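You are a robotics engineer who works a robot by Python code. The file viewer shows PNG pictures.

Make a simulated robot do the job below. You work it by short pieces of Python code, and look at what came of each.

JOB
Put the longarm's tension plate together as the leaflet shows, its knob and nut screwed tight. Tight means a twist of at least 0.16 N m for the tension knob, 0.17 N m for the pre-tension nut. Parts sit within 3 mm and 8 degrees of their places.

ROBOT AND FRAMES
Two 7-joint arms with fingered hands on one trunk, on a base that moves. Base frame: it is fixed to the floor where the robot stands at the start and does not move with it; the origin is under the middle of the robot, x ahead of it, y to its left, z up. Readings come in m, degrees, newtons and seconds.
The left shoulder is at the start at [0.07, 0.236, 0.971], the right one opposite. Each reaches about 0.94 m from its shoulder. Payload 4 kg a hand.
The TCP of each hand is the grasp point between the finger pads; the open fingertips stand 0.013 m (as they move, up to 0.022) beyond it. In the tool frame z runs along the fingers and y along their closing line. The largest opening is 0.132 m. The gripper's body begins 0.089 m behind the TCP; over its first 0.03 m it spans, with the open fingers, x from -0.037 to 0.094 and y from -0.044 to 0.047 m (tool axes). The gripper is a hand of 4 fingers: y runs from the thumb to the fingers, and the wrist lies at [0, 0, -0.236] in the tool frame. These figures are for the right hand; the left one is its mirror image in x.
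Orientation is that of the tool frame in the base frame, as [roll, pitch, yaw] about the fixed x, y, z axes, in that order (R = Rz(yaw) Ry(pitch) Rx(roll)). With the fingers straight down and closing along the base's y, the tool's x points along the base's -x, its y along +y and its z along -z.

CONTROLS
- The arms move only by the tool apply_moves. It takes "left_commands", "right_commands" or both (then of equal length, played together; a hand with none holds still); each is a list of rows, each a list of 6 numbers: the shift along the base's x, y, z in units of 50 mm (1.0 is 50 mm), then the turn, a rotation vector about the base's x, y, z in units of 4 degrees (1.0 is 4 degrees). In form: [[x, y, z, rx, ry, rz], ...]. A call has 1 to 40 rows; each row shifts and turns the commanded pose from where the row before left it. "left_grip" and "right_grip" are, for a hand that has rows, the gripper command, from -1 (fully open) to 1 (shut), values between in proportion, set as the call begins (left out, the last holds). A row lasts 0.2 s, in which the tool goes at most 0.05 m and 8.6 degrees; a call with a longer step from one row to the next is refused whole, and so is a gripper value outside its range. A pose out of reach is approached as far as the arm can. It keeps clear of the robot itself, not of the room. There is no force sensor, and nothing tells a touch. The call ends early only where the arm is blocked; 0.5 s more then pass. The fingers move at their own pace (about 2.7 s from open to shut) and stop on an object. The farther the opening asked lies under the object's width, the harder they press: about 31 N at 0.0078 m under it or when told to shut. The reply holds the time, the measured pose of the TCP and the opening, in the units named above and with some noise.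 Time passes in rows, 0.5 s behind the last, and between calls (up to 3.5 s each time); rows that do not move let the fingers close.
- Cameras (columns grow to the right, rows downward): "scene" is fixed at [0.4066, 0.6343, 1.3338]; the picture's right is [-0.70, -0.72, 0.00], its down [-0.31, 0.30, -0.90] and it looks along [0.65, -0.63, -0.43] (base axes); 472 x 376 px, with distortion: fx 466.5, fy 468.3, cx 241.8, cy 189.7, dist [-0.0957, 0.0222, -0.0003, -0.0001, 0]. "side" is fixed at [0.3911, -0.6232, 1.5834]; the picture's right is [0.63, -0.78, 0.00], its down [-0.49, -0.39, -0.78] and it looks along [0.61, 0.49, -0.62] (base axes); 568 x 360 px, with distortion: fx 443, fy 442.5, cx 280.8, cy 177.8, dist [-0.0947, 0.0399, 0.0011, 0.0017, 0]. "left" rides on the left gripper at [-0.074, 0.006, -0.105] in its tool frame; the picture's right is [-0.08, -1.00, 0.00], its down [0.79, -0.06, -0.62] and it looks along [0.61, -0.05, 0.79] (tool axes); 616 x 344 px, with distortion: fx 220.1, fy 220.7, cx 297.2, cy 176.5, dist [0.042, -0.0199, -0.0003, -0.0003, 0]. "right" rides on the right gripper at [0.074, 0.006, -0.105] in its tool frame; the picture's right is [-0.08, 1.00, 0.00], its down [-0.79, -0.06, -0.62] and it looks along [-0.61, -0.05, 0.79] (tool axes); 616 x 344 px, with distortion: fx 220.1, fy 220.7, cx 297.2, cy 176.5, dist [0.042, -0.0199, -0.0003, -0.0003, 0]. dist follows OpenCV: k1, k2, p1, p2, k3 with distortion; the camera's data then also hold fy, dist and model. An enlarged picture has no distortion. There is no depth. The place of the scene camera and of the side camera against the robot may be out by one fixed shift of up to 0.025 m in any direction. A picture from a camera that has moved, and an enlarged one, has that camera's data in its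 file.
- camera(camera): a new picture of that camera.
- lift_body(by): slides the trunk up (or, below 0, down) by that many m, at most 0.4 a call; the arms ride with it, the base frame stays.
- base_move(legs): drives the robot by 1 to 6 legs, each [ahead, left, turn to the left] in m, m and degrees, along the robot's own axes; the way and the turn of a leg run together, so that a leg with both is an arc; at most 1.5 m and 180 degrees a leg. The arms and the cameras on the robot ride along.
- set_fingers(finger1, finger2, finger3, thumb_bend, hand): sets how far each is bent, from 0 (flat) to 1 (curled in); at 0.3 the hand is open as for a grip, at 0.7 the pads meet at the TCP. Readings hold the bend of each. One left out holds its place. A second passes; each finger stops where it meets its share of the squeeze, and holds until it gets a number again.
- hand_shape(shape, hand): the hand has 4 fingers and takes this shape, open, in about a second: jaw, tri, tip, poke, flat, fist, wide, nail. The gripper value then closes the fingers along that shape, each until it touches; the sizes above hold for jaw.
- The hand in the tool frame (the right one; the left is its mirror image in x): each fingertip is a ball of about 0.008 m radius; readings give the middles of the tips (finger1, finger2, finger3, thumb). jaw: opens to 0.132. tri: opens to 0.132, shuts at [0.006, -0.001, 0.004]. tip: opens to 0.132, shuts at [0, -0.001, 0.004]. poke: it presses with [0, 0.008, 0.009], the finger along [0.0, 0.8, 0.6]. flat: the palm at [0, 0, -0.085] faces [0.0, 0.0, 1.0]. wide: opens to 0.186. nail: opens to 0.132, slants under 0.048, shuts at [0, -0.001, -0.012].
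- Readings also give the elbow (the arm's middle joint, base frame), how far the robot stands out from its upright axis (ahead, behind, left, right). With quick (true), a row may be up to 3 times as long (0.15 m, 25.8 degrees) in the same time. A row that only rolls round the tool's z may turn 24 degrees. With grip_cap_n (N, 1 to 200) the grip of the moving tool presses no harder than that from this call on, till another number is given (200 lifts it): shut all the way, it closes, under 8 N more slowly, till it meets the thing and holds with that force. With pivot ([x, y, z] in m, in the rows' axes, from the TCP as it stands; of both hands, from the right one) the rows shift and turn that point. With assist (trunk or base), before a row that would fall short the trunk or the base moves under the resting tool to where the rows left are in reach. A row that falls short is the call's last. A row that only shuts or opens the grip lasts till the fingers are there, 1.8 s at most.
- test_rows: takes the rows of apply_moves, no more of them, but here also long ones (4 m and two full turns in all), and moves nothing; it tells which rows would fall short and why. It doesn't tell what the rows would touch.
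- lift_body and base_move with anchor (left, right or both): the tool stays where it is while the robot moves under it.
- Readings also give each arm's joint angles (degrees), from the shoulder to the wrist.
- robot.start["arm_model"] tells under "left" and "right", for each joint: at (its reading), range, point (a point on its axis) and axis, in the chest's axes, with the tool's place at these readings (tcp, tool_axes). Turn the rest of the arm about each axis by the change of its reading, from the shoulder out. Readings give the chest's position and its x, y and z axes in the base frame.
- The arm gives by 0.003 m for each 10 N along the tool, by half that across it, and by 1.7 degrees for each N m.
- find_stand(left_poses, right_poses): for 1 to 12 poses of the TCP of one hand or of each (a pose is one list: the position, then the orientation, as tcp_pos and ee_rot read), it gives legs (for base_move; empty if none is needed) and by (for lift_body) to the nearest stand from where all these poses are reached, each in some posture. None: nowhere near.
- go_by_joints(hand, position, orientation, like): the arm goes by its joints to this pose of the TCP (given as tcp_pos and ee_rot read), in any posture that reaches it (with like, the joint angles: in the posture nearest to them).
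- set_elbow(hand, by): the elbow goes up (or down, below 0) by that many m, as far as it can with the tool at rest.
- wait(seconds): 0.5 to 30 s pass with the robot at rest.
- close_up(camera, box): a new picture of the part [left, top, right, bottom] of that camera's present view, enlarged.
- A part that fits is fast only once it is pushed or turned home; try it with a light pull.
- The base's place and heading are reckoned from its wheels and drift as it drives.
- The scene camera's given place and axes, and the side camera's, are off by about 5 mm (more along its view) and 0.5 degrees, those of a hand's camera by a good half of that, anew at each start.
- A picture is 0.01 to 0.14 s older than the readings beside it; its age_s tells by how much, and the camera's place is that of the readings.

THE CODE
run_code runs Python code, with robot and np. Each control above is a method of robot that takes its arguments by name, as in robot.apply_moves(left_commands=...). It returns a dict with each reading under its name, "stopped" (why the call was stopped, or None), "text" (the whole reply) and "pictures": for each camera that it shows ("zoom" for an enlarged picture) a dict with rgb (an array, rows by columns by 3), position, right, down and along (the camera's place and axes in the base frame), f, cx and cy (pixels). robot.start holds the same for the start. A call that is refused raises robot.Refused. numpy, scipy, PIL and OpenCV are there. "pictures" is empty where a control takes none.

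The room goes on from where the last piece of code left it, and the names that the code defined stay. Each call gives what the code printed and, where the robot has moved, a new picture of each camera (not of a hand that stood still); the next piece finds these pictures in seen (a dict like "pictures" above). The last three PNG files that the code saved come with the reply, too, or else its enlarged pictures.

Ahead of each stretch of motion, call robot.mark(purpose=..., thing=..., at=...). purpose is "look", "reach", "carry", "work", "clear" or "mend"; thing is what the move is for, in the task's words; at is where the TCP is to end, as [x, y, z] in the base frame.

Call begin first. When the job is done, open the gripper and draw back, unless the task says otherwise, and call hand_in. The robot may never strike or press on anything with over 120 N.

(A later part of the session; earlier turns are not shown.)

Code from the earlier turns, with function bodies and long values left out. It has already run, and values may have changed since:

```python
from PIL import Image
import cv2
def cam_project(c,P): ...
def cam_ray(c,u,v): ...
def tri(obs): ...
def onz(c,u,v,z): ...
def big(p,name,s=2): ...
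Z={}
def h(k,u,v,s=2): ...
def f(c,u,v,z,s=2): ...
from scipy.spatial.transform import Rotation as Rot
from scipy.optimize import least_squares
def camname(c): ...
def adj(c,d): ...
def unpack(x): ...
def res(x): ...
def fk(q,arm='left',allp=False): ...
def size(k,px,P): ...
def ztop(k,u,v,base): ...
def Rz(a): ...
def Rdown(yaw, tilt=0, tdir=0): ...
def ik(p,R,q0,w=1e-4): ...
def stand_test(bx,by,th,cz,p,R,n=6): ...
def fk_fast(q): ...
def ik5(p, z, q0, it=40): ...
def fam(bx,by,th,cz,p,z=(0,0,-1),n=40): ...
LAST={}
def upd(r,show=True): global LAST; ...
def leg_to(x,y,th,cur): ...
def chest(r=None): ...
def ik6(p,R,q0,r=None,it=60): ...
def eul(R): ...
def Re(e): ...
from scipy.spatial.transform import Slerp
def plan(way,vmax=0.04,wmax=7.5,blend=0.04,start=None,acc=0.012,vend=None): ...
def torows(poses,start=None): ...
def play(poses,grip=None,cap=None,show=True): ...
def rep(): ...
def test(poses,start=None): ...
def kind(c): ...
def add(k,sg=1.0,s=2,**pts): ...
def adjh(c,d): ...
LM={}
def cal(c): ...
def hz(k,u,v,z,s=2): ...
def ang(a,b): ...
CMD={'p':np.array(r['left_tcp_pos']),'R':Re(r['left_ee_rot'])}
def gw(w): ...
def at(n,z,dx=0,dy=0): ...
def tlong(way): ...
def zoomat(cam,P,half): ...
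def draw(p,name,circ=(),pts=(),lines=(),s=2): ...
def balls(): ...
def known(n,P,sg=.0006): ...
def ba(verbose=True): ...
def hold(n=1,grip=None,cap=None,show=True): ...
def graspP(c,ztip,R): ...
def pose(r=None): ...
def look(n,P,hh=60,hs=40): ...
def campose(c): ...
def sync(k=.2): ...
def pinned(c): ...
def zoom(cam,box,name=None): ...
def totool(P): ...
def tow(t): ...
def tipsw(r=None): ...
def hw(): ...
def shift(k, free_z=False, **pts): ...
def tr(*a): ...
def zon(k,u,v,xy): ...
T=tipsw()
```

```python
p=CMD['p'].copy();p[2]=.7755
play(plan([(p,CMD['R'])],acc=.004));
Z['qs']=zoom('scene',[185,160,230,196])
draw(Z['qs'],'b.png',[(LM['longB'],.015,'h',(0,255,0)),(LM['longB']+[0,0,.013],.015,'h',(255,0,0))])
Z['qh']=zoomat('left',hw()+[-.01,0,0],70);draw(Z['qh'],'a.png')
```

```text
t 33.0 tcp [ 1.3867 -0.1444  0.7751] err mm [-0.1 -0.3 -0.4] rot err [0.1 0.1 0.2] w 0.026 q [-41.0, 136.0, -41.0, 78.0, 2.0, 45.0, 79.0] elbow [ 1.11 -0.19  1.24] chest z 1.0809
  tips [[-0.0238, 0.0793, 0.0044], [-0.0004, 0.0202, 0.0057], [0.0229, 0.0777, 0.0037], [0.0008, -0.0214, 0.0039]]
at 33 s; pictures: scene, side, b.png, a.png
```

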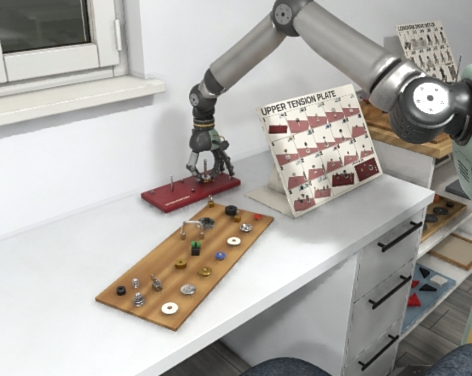

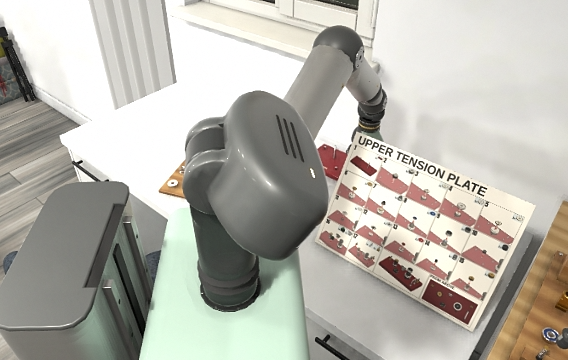

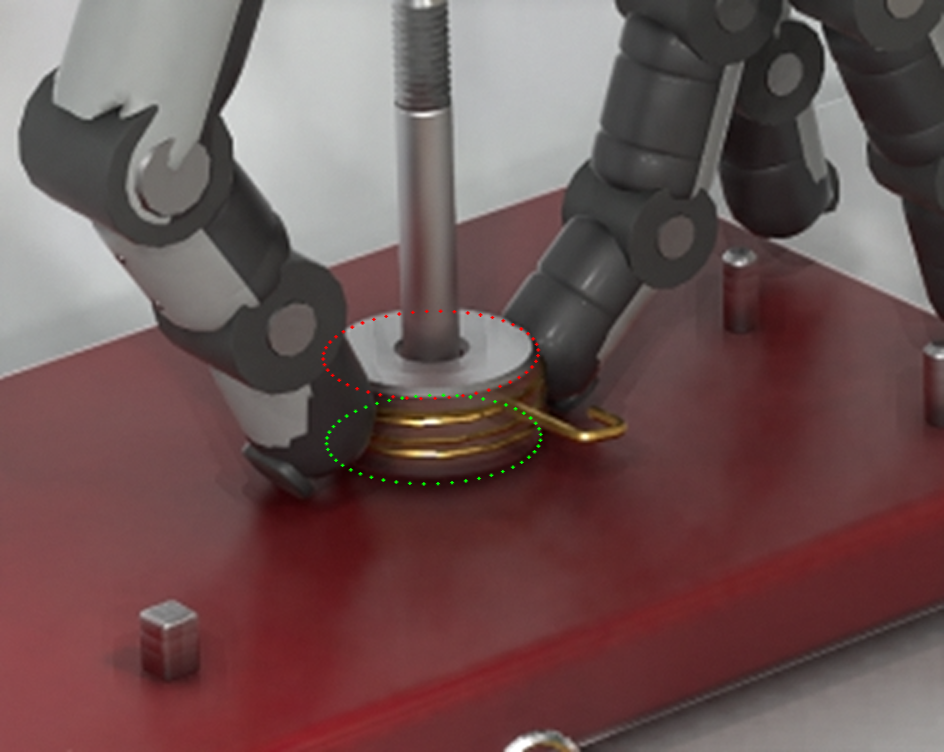

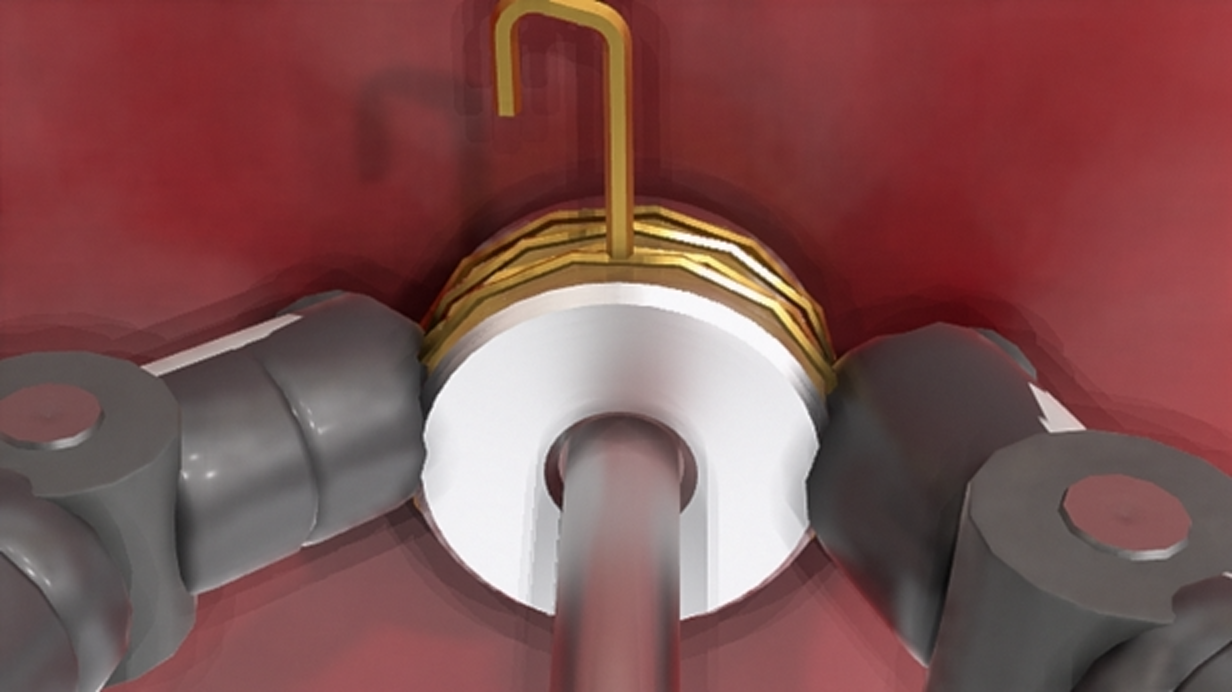

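```python
def rect(p,ctr,z,half=.025,ppm=14000,yaw=None):
    c=cal(p);n=int(2*half*ppm);g=(np.arange(n)-(n-1)/2)/ppm
    X,Y=np.meshgrid(g,-g);P=np.stack([ctr[0]+X.ravel(),ctr[1]+Y.ravel(),np.full(n*n,z)],1)
    uv=cam_project(c,P).astype(np.float32).reshape(n,n,2);return cv2.remap(p['rgb'],uv[...,0],uv[...,1],cv2.INTER_CUBIC)
def fitcirc(p,ctr,z,r,band=.0012,arc=None,it=3,sign=0):
    """circle on the plane z from the strongest radial edge; arc=(mid,halfwidth) degrees in the base frame"""
    c=cal(p);im=cv2.GaussianBlur(p['rgb'].astype(np.float32),(0,0),.7);ctr=np.array(ctr[:2],float)
    th=np.radians(np.arange(0,360,3.) if arc is None else arc[0]+np.linspace(-arc[1],arc[1],90));U=np.stack([np.cos(th),np.sin(th)],1)
    for k in range(it):
        rr=r+np.linspace(-band,band,41);P=ctr+U[:,None,:]*rr[None,:,None];P=np.concatenate([P,np.full(P.shape[:2]+(1,),z)],2)
        uv=cam_project(c,P.reshape(-1,3)).astype(np.float32).reshape(len(th),-1,2);v=cv2.remap(im,uv[...,0],uv[...,1],cv2.INTER_LINEAR)
        d=v[:,4:]-v[:,:-4];g=np.linalg.norm(d,axis=2) if sign==0 else sign*d.sum(2);j=g.argmax(1);E=ctr+U*rr[j+2][:,None];w=np.clip(g.max(1)/np.median(g.max(1)),0,1)
        s=least_squares(lambda x:(np.linalg.norm(E-x[:2],axis=1)-x[2])*w/.0001,[*ctr,r],loss='cauchy',x_scale=.001);ctr,r=s.x[:2],s.x[2];band=max(band*.6,.0005)
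    return np.array([*ctr,z]),r,np.mean(abs(s.fun)<2)
for k,n in (('k3','white1'),('h1','white1'),('k4','white2'),('m3','white2'),('h2','white2'),('k1','brass'),('m3','blue'),('k4','blue')):
    r0={'white':.015,'brass':.014,'blue':.011}[n.rstrip('12')];d=ang(Z[k]['position'],LM[n])
    c_,r_,q=fitcirc(Z[k],LM[n],.762,r0,.002,arc=(d,115));print(k,n,((c_-LM[n])*1e3).round(2),round(r_*2e3,2),q)
Image.fromarray(np.hstack([rect(Z['k3'],LM['white1'],.762,.02),rect(Z['m3'],LM['white2'],.762,.02)])).save('a.png')
a=zoom('scene',[286,96,326,128]);big(a,'b.png')
Z['lf']=zoom('scene',[300,84,365,136]);big(Z['lf'],'b.png')
# obstacles: xy, radius, top
OBS={}
def ob(n,xy,r,top):OBS[n]=(np.array(xy[:2],float),r,top)
for n,r_,top in [('spacer',.0095,.762),('nut',.0128,.764),('white1',.0153,.763),('white2',.0153,.763),('dome',.0155,.763),('brass',.014,.763),('blue',.011,.763),('cup',.015,.764),('red',.01,.763),('knob',.016,.769),('wheel',.022,.7615),('cone',.0125,.769),('spring',.007,.766),('eye1',.009,.786),('eye2',.009,.786),('pL',.004,.77),('pM',.004,.77),('pF',.004,.77),('pR',.004,.77),('q1',.003,.7725),('q2',.003,.7725),('long',.004,.83),('short',.003,.809)]:ob(n,LM[n],r_,top)
LM['g1']=tr(('s1',559,180),('h1',683,250));LM['g2']=tr(('s1',656,252),('h1',500,305))
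LM['u1']=tr(('s2',276,228),('h2',809,154));LM['u2']=tr(('s2',464,222),('h2',719,277))
for i,t in enumerate(np.linspace(0,1,5)):ob('guide%d'%i,LM['g1']*t+LM['g2']*(1-t),.004 if i in(0,4) else .008,.778);ob('ubar%d'%i,LM['u1']*t+LM['u2']*(1-t),.006,.80)
ob('sensor',[1.1225,.1045],.016,.777);ob('Lstack',LM['long'],.0155,.7755);ob('hook',LM['long']+[-.027,-.003,0],.006,.773)
def handpts(w,shut):
    d=(w-.026)/2;iy,iz=(.078,.004) if shut else (.099,-.009);out=[]
    def chain(ps,rs,nm):
        ps=np.array(ps)
        for i in range(len(ps)-1):
            for t in np.linspace(0,1,4):out.append((ps[i]*(1-t)+ps[i+1]*t,rs[i]*(1-t)+rs[i+1]*t,nm))
    chain([(0,.020+d,.005),(0,.036+.85*d,-.010),(0,.046+.5*d,-.037),(0,.033,-.085)],[.0085,.011,.012,.012],'f2')
    chain([(0,-.022-d,.004),(0,-.029-.85*d,-.012),(0,-.047-.5*d,-.035),(0,-.035,-.085)],[.0095,.012,.014,.014],'th')
    for x in(-.023,.023):chain([(x,iy,iz),(x,iy-.006,iz-.018),(x,.033+(iy-.033)*.65,iz-.043),(x,.033,-.085)],[.0085,.011,.012,.012],'idle')
    chain([(0,0,-.13),(0,0,-.236)],[.05,.05],'body');chain([(-.05,0,-.12),(-.076,0,-.11)],[.025,.022],'cam')
    return np.array([o[0] for o in out]),np.array([o[1] for o in out]),[o[2] for o in out]
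def clear(poses,w,shut=False,skip=(),show=3):
    Hp,Hr,Hn=handpts(w,shut);best={}
    for p,R in poses:
        W=Hp@R.T+p
        D={n:np.hypot(np.maximum(np.linalg.norm(W[:,:2]-xy,axis=1)-r,0),np.maximum(W[:,2]-top,0))-Hr for n,(xy,r,top) in OBS.items() if n not in skip}
        D['wall']=1.515-W[:,0]-Hr
        D['sill']=np.linalg.norm(np.stack([np.maximum(1.462-W[:,0],0),np.maximum(-.085-W[:,1],0),np.maximum(abs(W[:,2]-1.036)-.015,0)],1),axis=1)-Hr
        D['leaflet']=np.linalg.norm(np.stack([np.maximum(np.maximum(W[:,0]-np.interp(W[:,2],[.745,.76,1.0],[1.28,1.25,1.235]),0),np.maximum(1.07+(W[:,2]-.745)*.56-W[:,0],0)*.85),np.maximum(W[:,1]+.187,0),np.maximum(W[:,2]-1.008,0)],1),axis=1)-Hr
        for n,d in D.items():
            j=d.argmin()
            if n not in best or d[j]<best[n][0]:best[n]=(d[j],Hn[j])
    o=sorted(best.items(),key=lambda t:t[1][0])[:show];return [(n,round(float(d*1e3),1),k) for n,(d,k) in o]
R=Rdown(145);g=graspP(LM['white2'],.761,R)
ps=plan([(CMD['p']+[0,0,.05],CMD['R']),(np.array([1.28,-.07,.85]),Rdown(160)),(g+[0,0,.07],R),(g+[0,0,.022],R)],blend=.05)
print(len(ps),clear(ps,.046,skip=('Lstack',)),clear([(g,R)],.046,skip=['white2']),clear([(g,R)],.028,True,skip=['white2']))
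```

```text
k3 white1 [ 1.3   0.12 -1.06] 29.26 0.8444444444444444
h1 white1 [ 0.08 -0.31 -1.06] 29.85 0.9
k4 white2 [ 0.36  1.25 -1.03] 29.04 0.6333333333333333
m3 white2 [ 0.35  0.39 -1.03] 29.41 0.7
h2 white2 [-0.17 -0.83 -1.03] 29.75 0.8
k1 brass [ 0.46  0.29 -1.26] 27.8 0.7777777777777778
m3 blue [ 0.71  0.71 -1.17] 21.9 0.8222222222222222
k4 blue [ 0.64  1.07 -1.17] 21.19 0.6888888888888889
[1.0907 0.2448 0.7766] [0.06 0.06]
[1.0544 0.2447 0.777 ] [0.06 0.06]
[1.1893 0.0909 0.7672] [0. 0.]
[1.1601 0.058  0.7679] [0.05 0.05]
15 [('q1', 11.4, 'f2'), ('leaflet', 11.8, 'idle'), ('long', 15.1, 'f2')] [('sensor', 20.8, 'th'), ('ubar0', 22.6, 'th'), ('cup', 29.6, 'f2')] [('sensor', 23.9, 'th'), ('cup', 24.3, 'idle'), ('ubar0', 24.9, 'th')]
at 33 s; pictures: a.png, b.png
```

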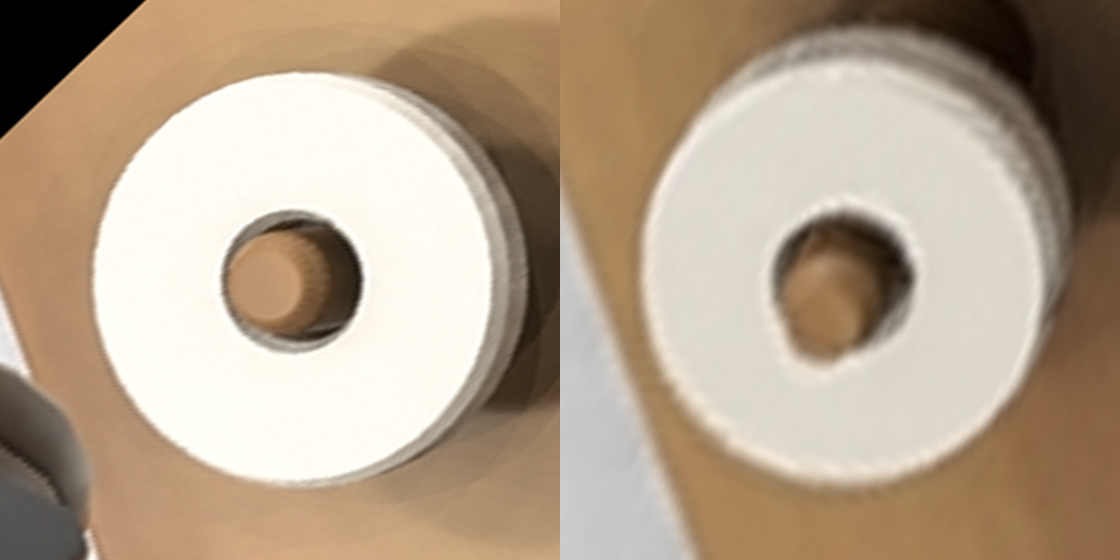

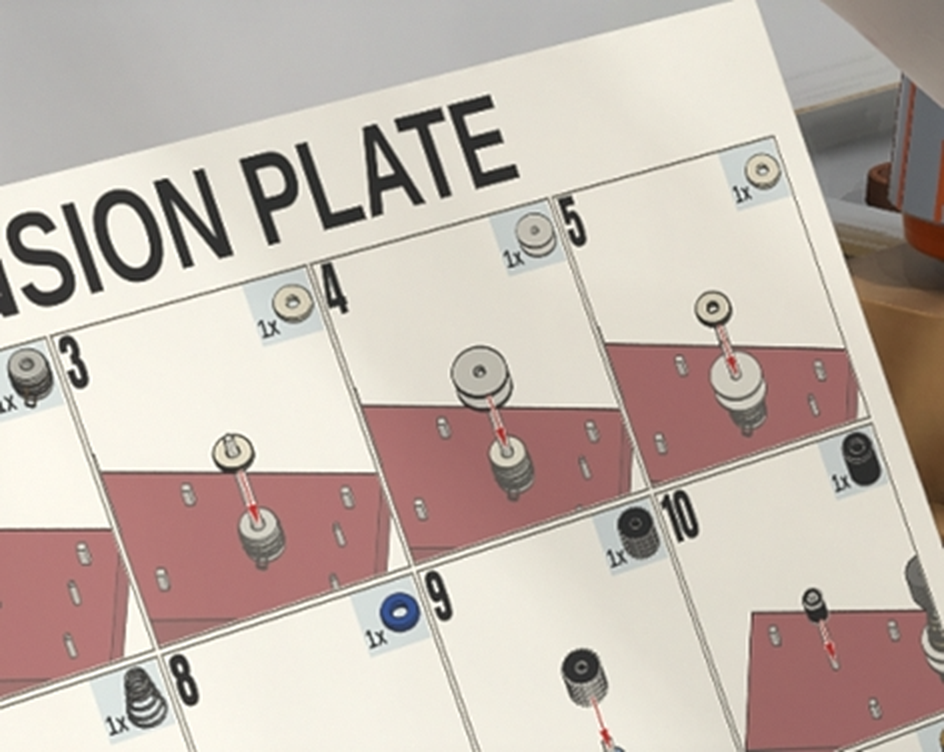

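```python
def go(way,w=None,grip=None,cap=None,skip=(),shut=False,minc=.006,show=True,**kw):
    ps=plan(way,**kw);cl=clear(ps,w or LAST['left_width'],shut,skip);print('rows',len(ps),'clear',cl)
    if cl[0][1]<minc*1e3:raise RuntimeError('too close')
    return play(ps,grip=grip,cap=cap,show=show)
robot.mark(purpose='clear',thing='check spring',at=(CMD['p']+[0,0,.05]).tolist())
hold(1,grip=gw(.046))
R=Rdown(145);g=graspP(LM['white2'],.7608,R)
robot.mark(purpose='reach',thing='white felt washer',at=g.tolist())
go([(CMD['p']+[0,0,.06],CMD['R']),(np.array([1.30,-.045,.85]),Rdown(160)),(g+[0,0,.07],R),(g+[0,0,.02],R)],w=.046,skip=('Lstack','white2'),blend=.05);sync()
a,b=look('w',at('white2',.762),70)
c_,r_,q=fitcirc(a,LM['white2'],.7616,.0148,.003,arc=(145+180,115));print(c_,r_,q,(c_-LM['white2'])*1e3)
draw(a,'a.png',[(c_,r_,'h',(255,0,0))]+balls());draw(b,'b.png',[(c_,r_,'h',(255,0,0))]+balls())
```

```text
t 34.5 tcp [ 1.3867 -0.1444  0.7756] err mm [-0.1 -0.3  0.1] rot err [0.1 0.1 0.2] w 0.0458 q [-41.0, 136.0, -41.0, 78.0, 2.0, 45.0, 79.0] elbow [ 1.11 -0.19  1.24] chest z 1.081
  tips [[-0.0236, 0.1007, -0.0112], [-0.0005, 0.0303, 0.0049], [0.0234, 0.1015, -0.0119], [-0.0003, -0.0326, 0.0038]]
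rows 15 clear [('q1', 11.7, 'f2'), ('long', 14.1, 'f2'), ('hook', 23.3, 'f2')]
t 38.1 tcp [1.0895 0.0197 0.7833] err mm [ 1.6 -0.3 -1.5] rot err [ 0.1 -0.2 -0.1] w 0.0461 q [48.0, 143.0, -87.0, 124.0, -51.0, 14.0, -1.0] elbow [0.86 0.07 1.26] chest z 1.0814
  tips [[-0.023, 0.1022, -0.0122], [-0.0005, 0.0303, 0.0049], [0.0232, 0.0999, -0.0097], [-0.0003, -0.0326, 0.0038]]
[1.08894432 0.01945426 0.7616    ] 0.01506464792898746 0.9777777777777777 [ 0.45582836 -1.37195874 -1.42851282]
at 38 s; pictures: scene, left, side, a.png, b.png
```

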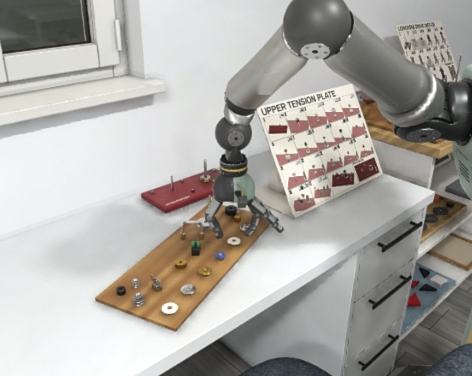

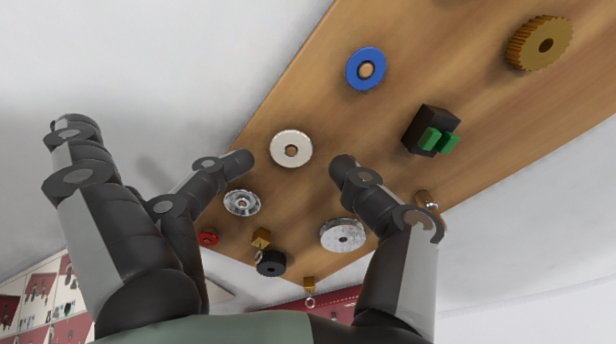

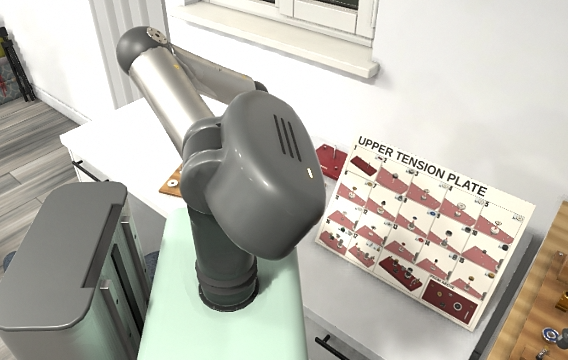

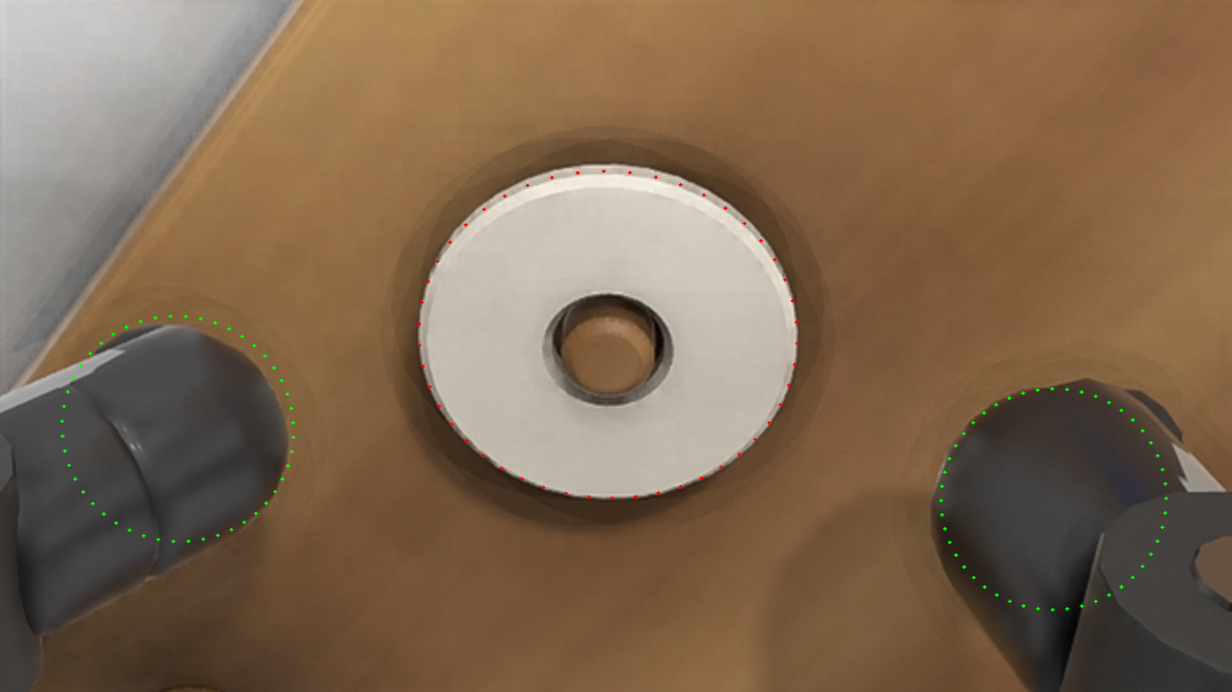

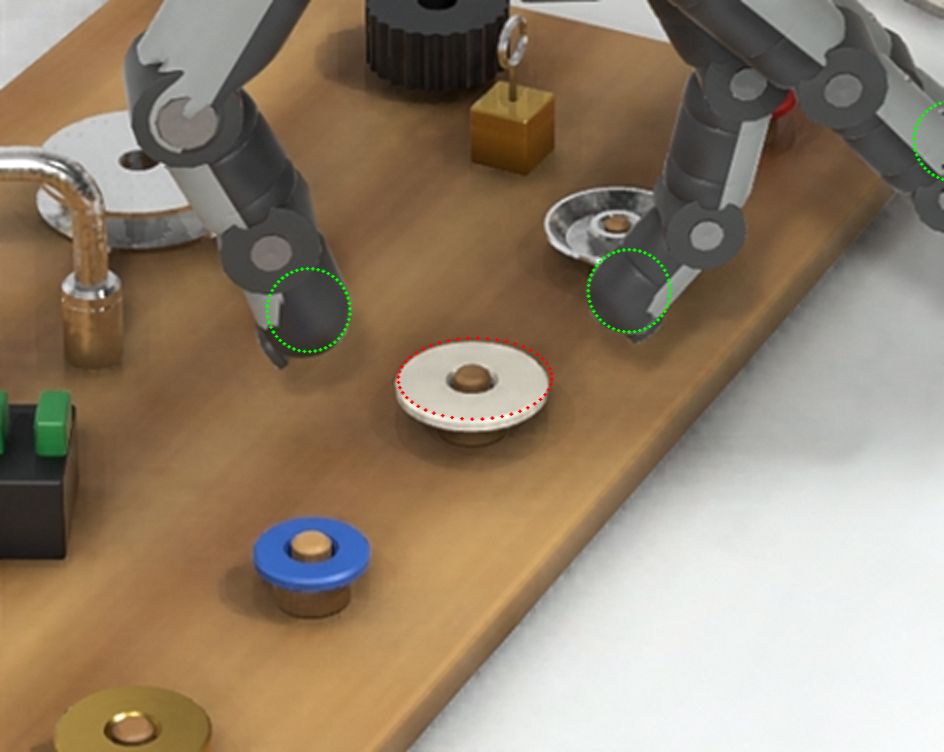

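```python
def pick(c,ztip,cap=8,R=None,grip=1):
    R=CMD['R'] if R is None else R;g=graspP(c,ztip,R)
    play(plan([(g+[0,0,.008],R),(g,R)],acc=.006),show=False);rep()
    hold(1,grip=grip,cap=cap)
pick(c_,.7609)
a,b=look('w',at('white2',.762),70)
draw(a,'a.png',[(c_,r_,'h',(255,0,0))]+balls());draw(b,'b.png',[(c_,r_,'h',(255,0,0))]+balls())
```

```text
t 39.2 tcp [1.088  0.019  0.7655] err mm [-0.4  0.4  0.6] rot err [ 0.1 -0.2 -0.1] w 0.0461 q [48.0, 141.0, -90.0, 123.0, -50.0, 12.0, -0.0] elbow [0.86 0.07 1.25] chest z 1.0814
  tips [[-0.023, 0.1022, -0.0122], [-0.0005, 0.0303, 0.0049], [0.0232, 0.0999, -0.0097], [-0.0003, -0.0326, 0.0038]]
t 41.7 tcp [1.0877 0.0191 0.7654] err mm [-0.7  0.5  0.5] rot err [ 0.1 -0.2 -0.1] w 0.0231 q [48.0, 142.0, -90.0, 123.0, -50.0, 12.0, -0.0] elbow [0.86 0.07 1.25] chest z 1.0814
  tips [[-0.0227, 0.0832, 0.0016], [0.0002, 0.0191, 0.0053], [0.0228, 0.082, 0.0018], [-0.0001, -0.0226, 0.0038]]
at 42 s; pictures: scene, left, side, a.png, b.png
```

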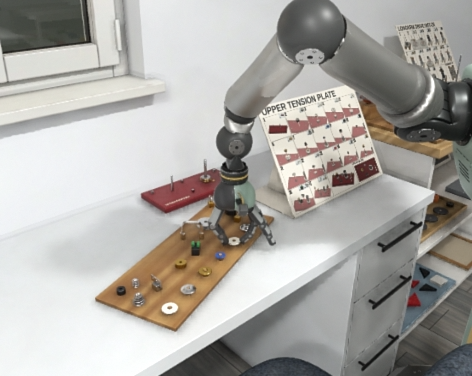

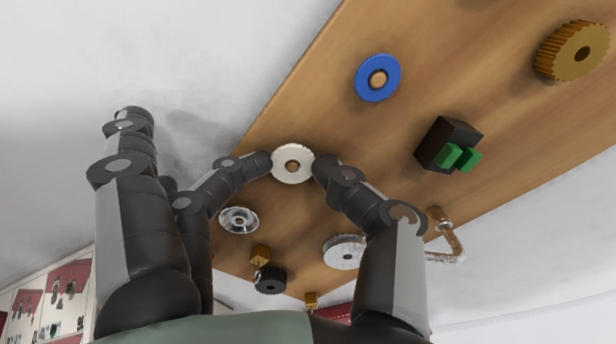

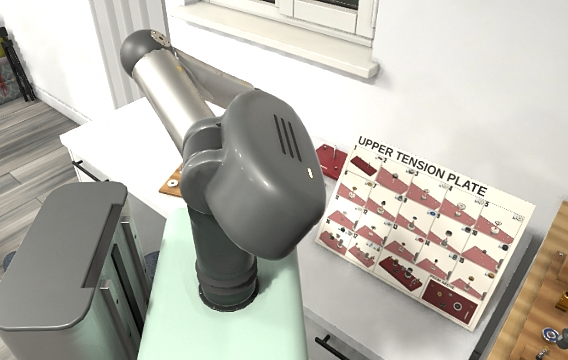

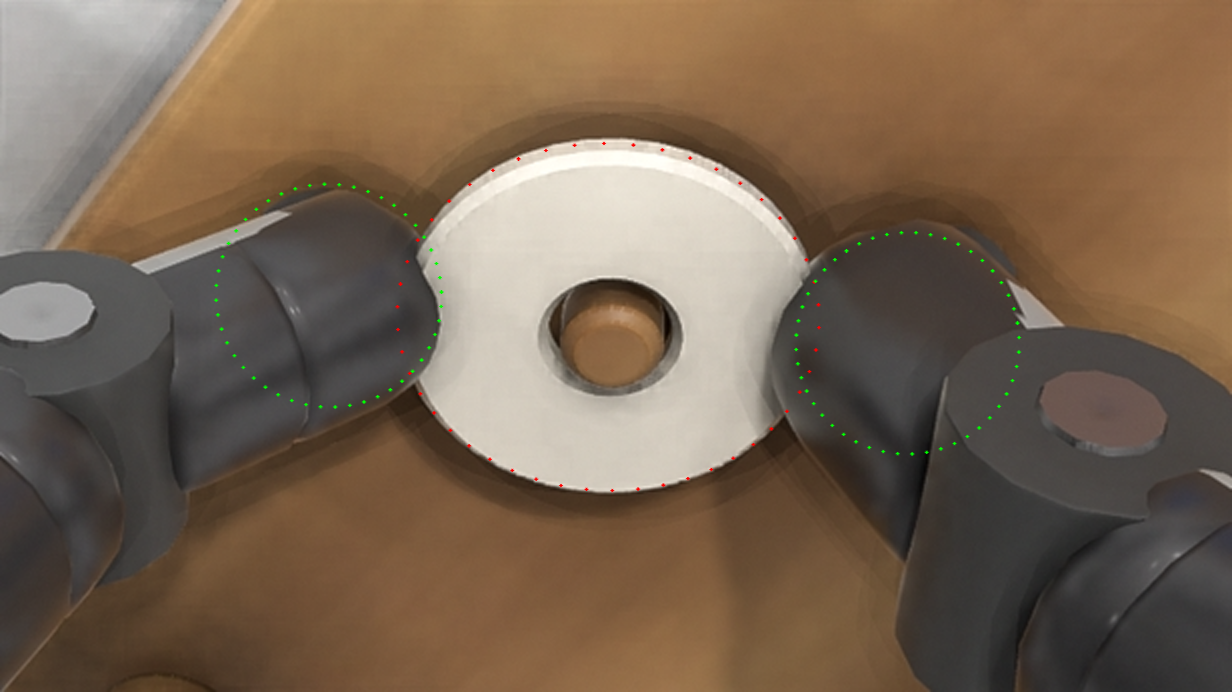

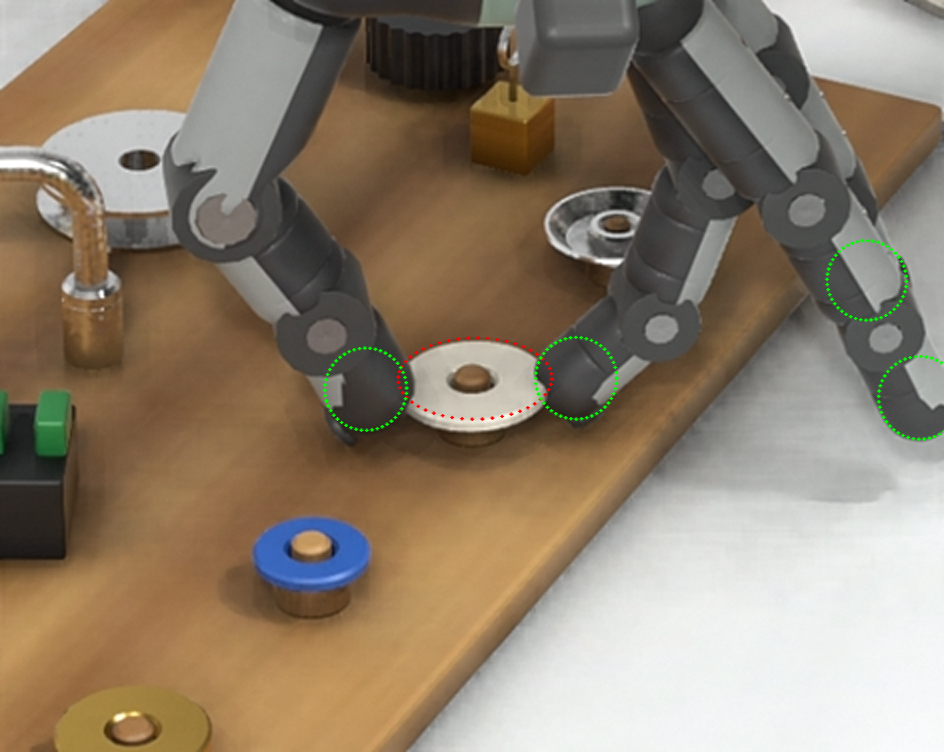

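```python
inh=totool(hz('wh',610,336,.7614));print(inh)
def carry(stud,thick,gap=.004,R=None,w=None,via=None,zt=.865,skip=(),lift=.03):
    R=CMD['R'] if R is None else R
    tgt=np.array([*LM[stud][:2],LM[stud][2]+thick+gap])-R@inh;p0=CMD['p'].copy()
    way=[(np.array([p0[0],p0[1],p0[2]+.06]),CMD['R'])]
    if via is not None:way.append((np.array([*via,max(zt,tgt[2]+.02)]),Slerp([0,1],Rot.from_matrix([CMD['R'],R]))(.7).as_matrix()))
    way+=[(tgt+[0,0,.028],R),(tgt,R)]
    go(way,shut=True,skip=skip+(stud,),blend=.04);sync()
del OBS['white2']
robot.mark(purpose='carry',thing='white felt washer',at=[1.387,-.143,.782])
carry('long',.003,via=(1.28,-.06))
def viewp(n,stud):
    Z[n+'h']=zoom('left',[170,40,450,197]);draw(Z[n+'h'],'a.png',[(hw(),.005,'h',(255,0,0))],pts=[LM[k] for k in ('q1','q2','pR','pM','pF','pL')],lines=[(LM[stud],LM[stud+'B'])])
    Z[n+'s']=zoomat('scene',hw()-[0,0,.01],24);draw(Z[n+'s'],'b.png',[(hw(),.005,'h',(255,0,0))],lines=[(LM[stud]+[0,0,.03],LM[stud+'B'])])
viewp('x','long')
```

```text
[ 0.00082269 -0.00119873  0.00350021]
rows 14 clear [('ubar0', 26.0, 'th'), ('cup', 27.3, 'idle'), ('sensor', 31.1, 'th')]
t 45.0 tcp [ 1.3843 -0.145   0.8406] err mm [-1.3 -1.4  0.8] rot err [ 0.1 -0.2 -0.1] w 0.0 q [-22.0, 118.0, -10.0, 70.0, -65.0, 36.0, 5.0] elbow [ 1.1  -0.09  1.22] chest z 1.0812
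  tips [[-0.0233, 0.0778, 0.0041], [-0.0011, 0.0037, 0.0052], [0.023, 0.0784, 0.0037], [-0.0006, -0.0079, 0.0036]]
at 45 s; pictures: scene, left, side, a.png, b.png
```

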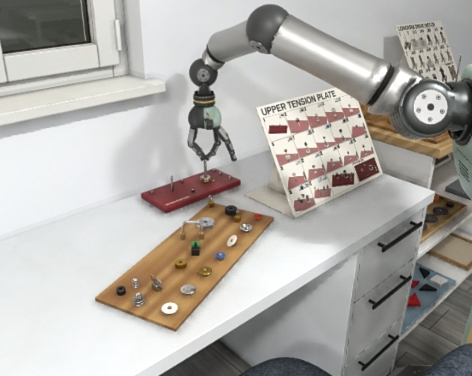

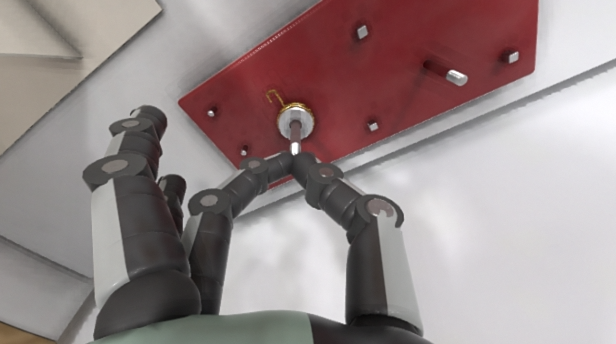

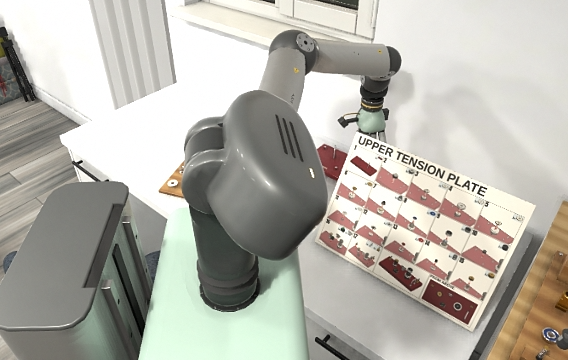

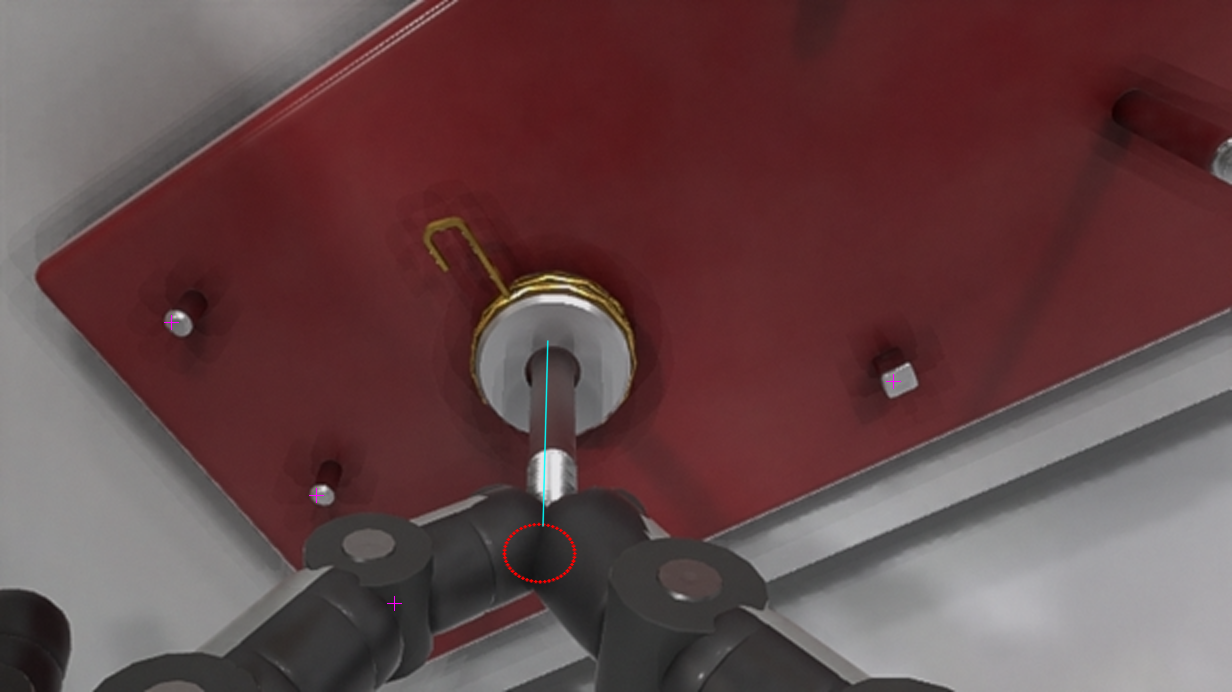

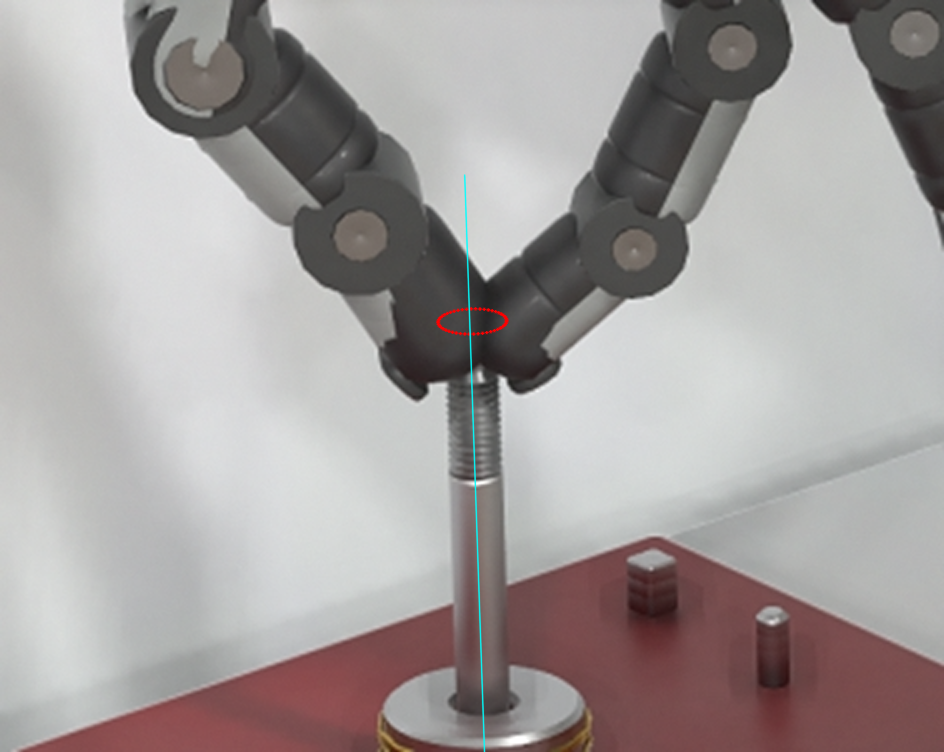

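```python
Z['y1']=zoomat('scene',LM['white2'],22);big(Z['y1'],'a.png')
Z['y2']=zoom('scene',[90,170,290,335]);big(Z['y2'],'b.png')
print(LAST['left_bend'])
```

```text
[0.27, 0.71, 0.27, 0.7]
at 45 s; pictures: a.png, b.png
```

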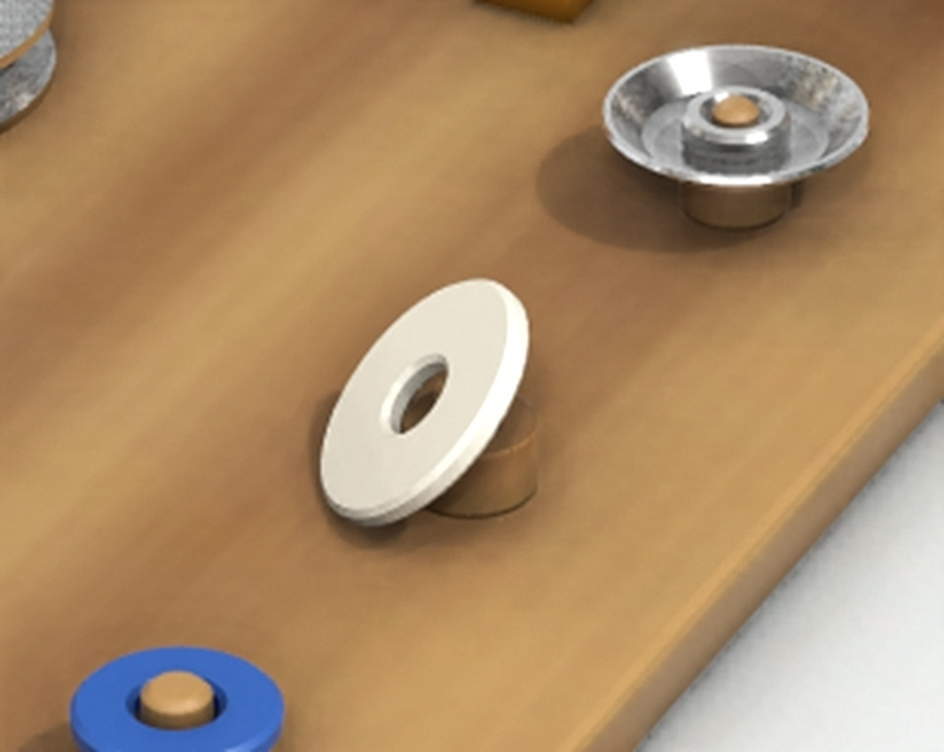

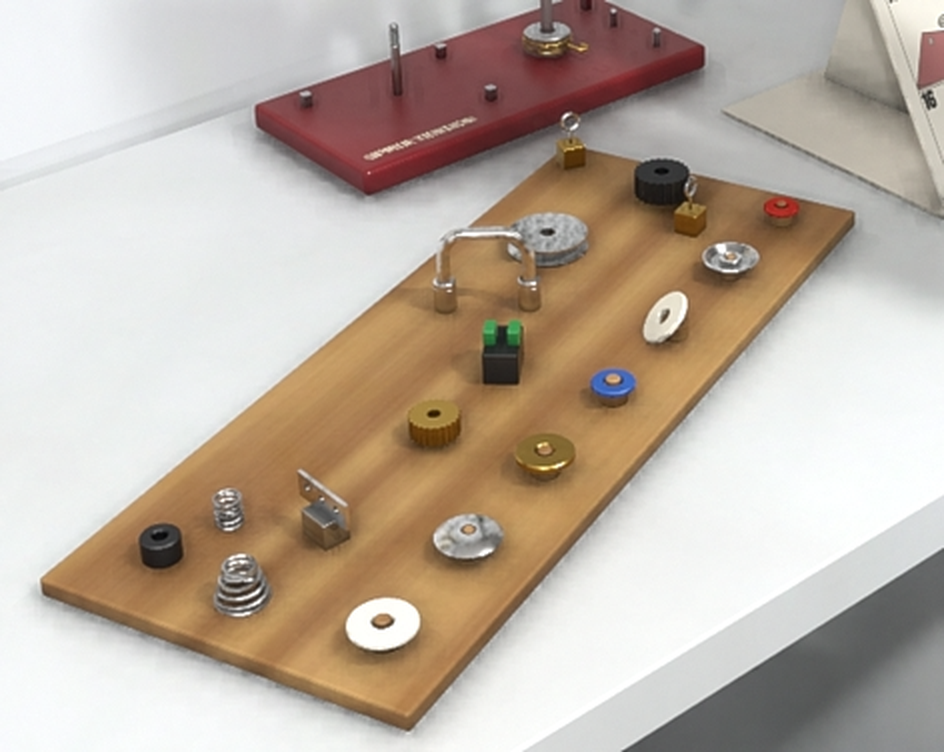

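```python
ob('white2',LM['white2']+[.005,.005,0],.016,.777)
R=Rdown(145);g=graspP(LM['white1'],.7608,R)
robot.mark(purpose='mend',thing='white felt washer',at=(g+[0,0,.03]).tolist())
upd(robot.hand_shape(shape='nail',hand='left'),False);rep()
robot.mark(purpose='reach',thing='white felt washer',at=g.tolist())
go([(CMD['p']+[0,0,.02],R),(np.array([1.2,.07,.86]),R),(g+[0,0,.08],R),(g+[0,0,.03],R)],w=.05,grip=gw(.041),skip=('long','white1'),blend=.05);sync()
a,b=look('w',at('white1',.772),80)
draw(a,'a.png',balls());draw(b,'b.png',balls())
```

```text
t 45.9 tcp [ 1.3848 -0.1438  0.8381] err mm [-0.5  0.1 -1.9] rot err [ 0.1 -0.2 -0.1] w 0.1321 q [-22.0, 118.0, -11.0, 70.0, -65.0, 36.0, 5.0] elbow [ 1.1  -0.09  1.22] chest z 1.081
  tips [[-0.0231, 0.1028, -0.0117], [-0.0003, 0.0703, 0.0068], [0.0228, 0.1008, -0.0105], [0.0009, -0.0677, 0.0075]]
rows 19 clear [('cone', 29.8, 'th'), ('leaflet', 30.0, 'idle'), ('dome', 38.7, 'f2')]
t 51.0 tcp [0.9958 0.2674 0.7937] err mm [-1.6  0.3 -1.1] rot err [ 0.1 -0.2 -0.1] w 0.0404 q [34.0, 142.0, -124.0, 92.0, -13.0, 39.0, -22.0] elbow [0.87 0.04 1.29] chest z 1.0794
  tips [[-0.0225, 0.1005, -0.0104], [-0.0006, 0.0286, -0.0103], [0.0231, 0.1025, -0.0115], [0.0003, -0.0309, -0.0134]]
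at 51 s; pictures: scene, left, side, a.png, b.png
```

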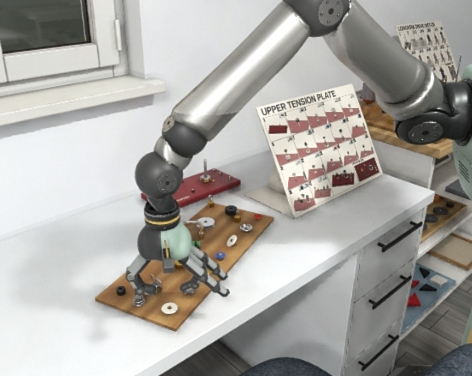

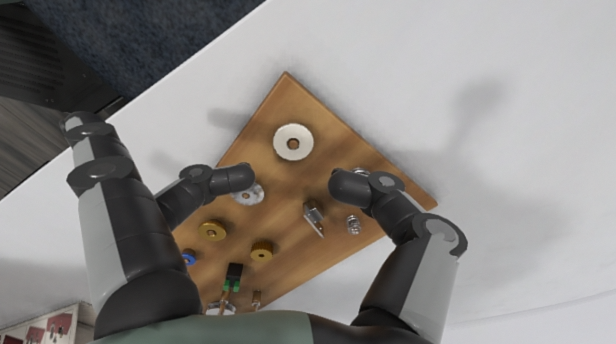

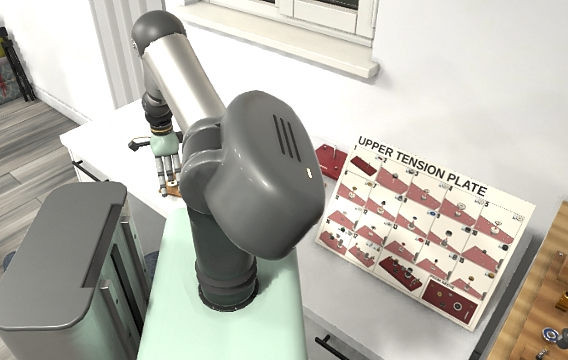

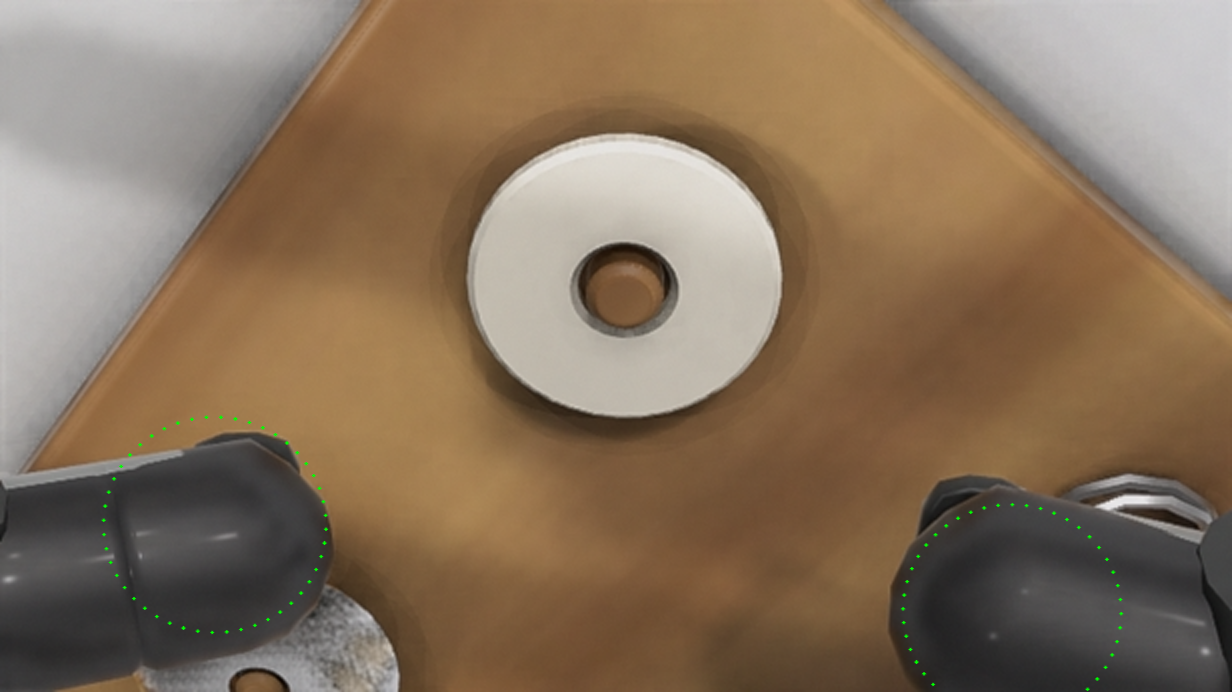

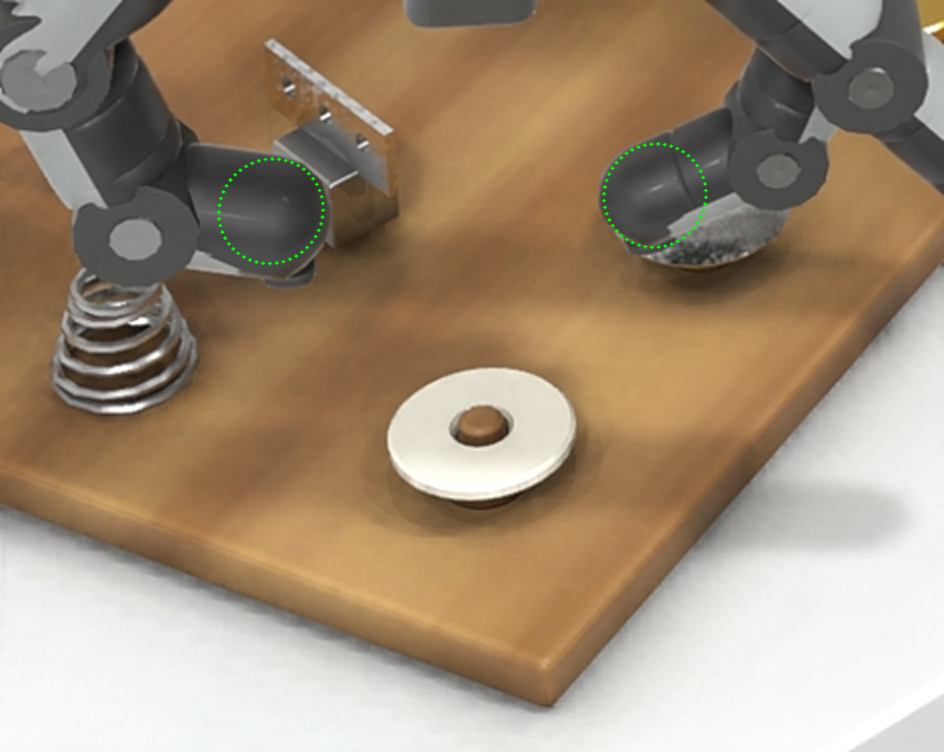

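```python
c_,r_,q=fitcirc(a,LM['white1'],.7616,.0148,.003,arc=(145+180,115));print(c_,r_,q,(c_-LM['white1'])*1e3)
def nailP(c,zbot,R): return np.array([c[0],c[1],zbot])-R@np.array([0,-.001,-.0035])
g=nailP(c_,.7585,CMD['R']);print(g)
play(plan([(g+[0,0,.01],CMD['R']),(g,CMD['R'])],acc=.006));
a,b=look('w',at('white1',.762),70,25)
draw(a,'a.png',[(c_,r_,'h',(255,0,0))]+balls());draw(b,'b.png',[(c_,r_,'h',(255,0,0))]+balls())
```

```text
[0.99877079 0.26753585 0.7616    ] 0.015048896393611289 0.9444444444444444 [ 0.83026371 -0.36210534 -1.45517929]
[0.99819827 0.26671744 0.75499965]
t 52.4 tcp [0.9983 0.2672 0.7542] err mm [ 0.1  0.5 -0.8] rot err [ 0.  -0.1 -0.1] w 0.0404 q [38.0, 139.0, -127.0, 91.0, -12.0, 35.0, -21.0] elbow [0.88 0.06 1.26] chest z 1.0794
  tips [[-0.0225, 0.1005, -0.0104], [-0.0006, 0.0286, -0.0103], [0.0231, 0.1025, -0.0115], [0.0003, -0.0309, -0.0134]]
at 52 s; pictures: scene, left, side, a.png, b.png
```

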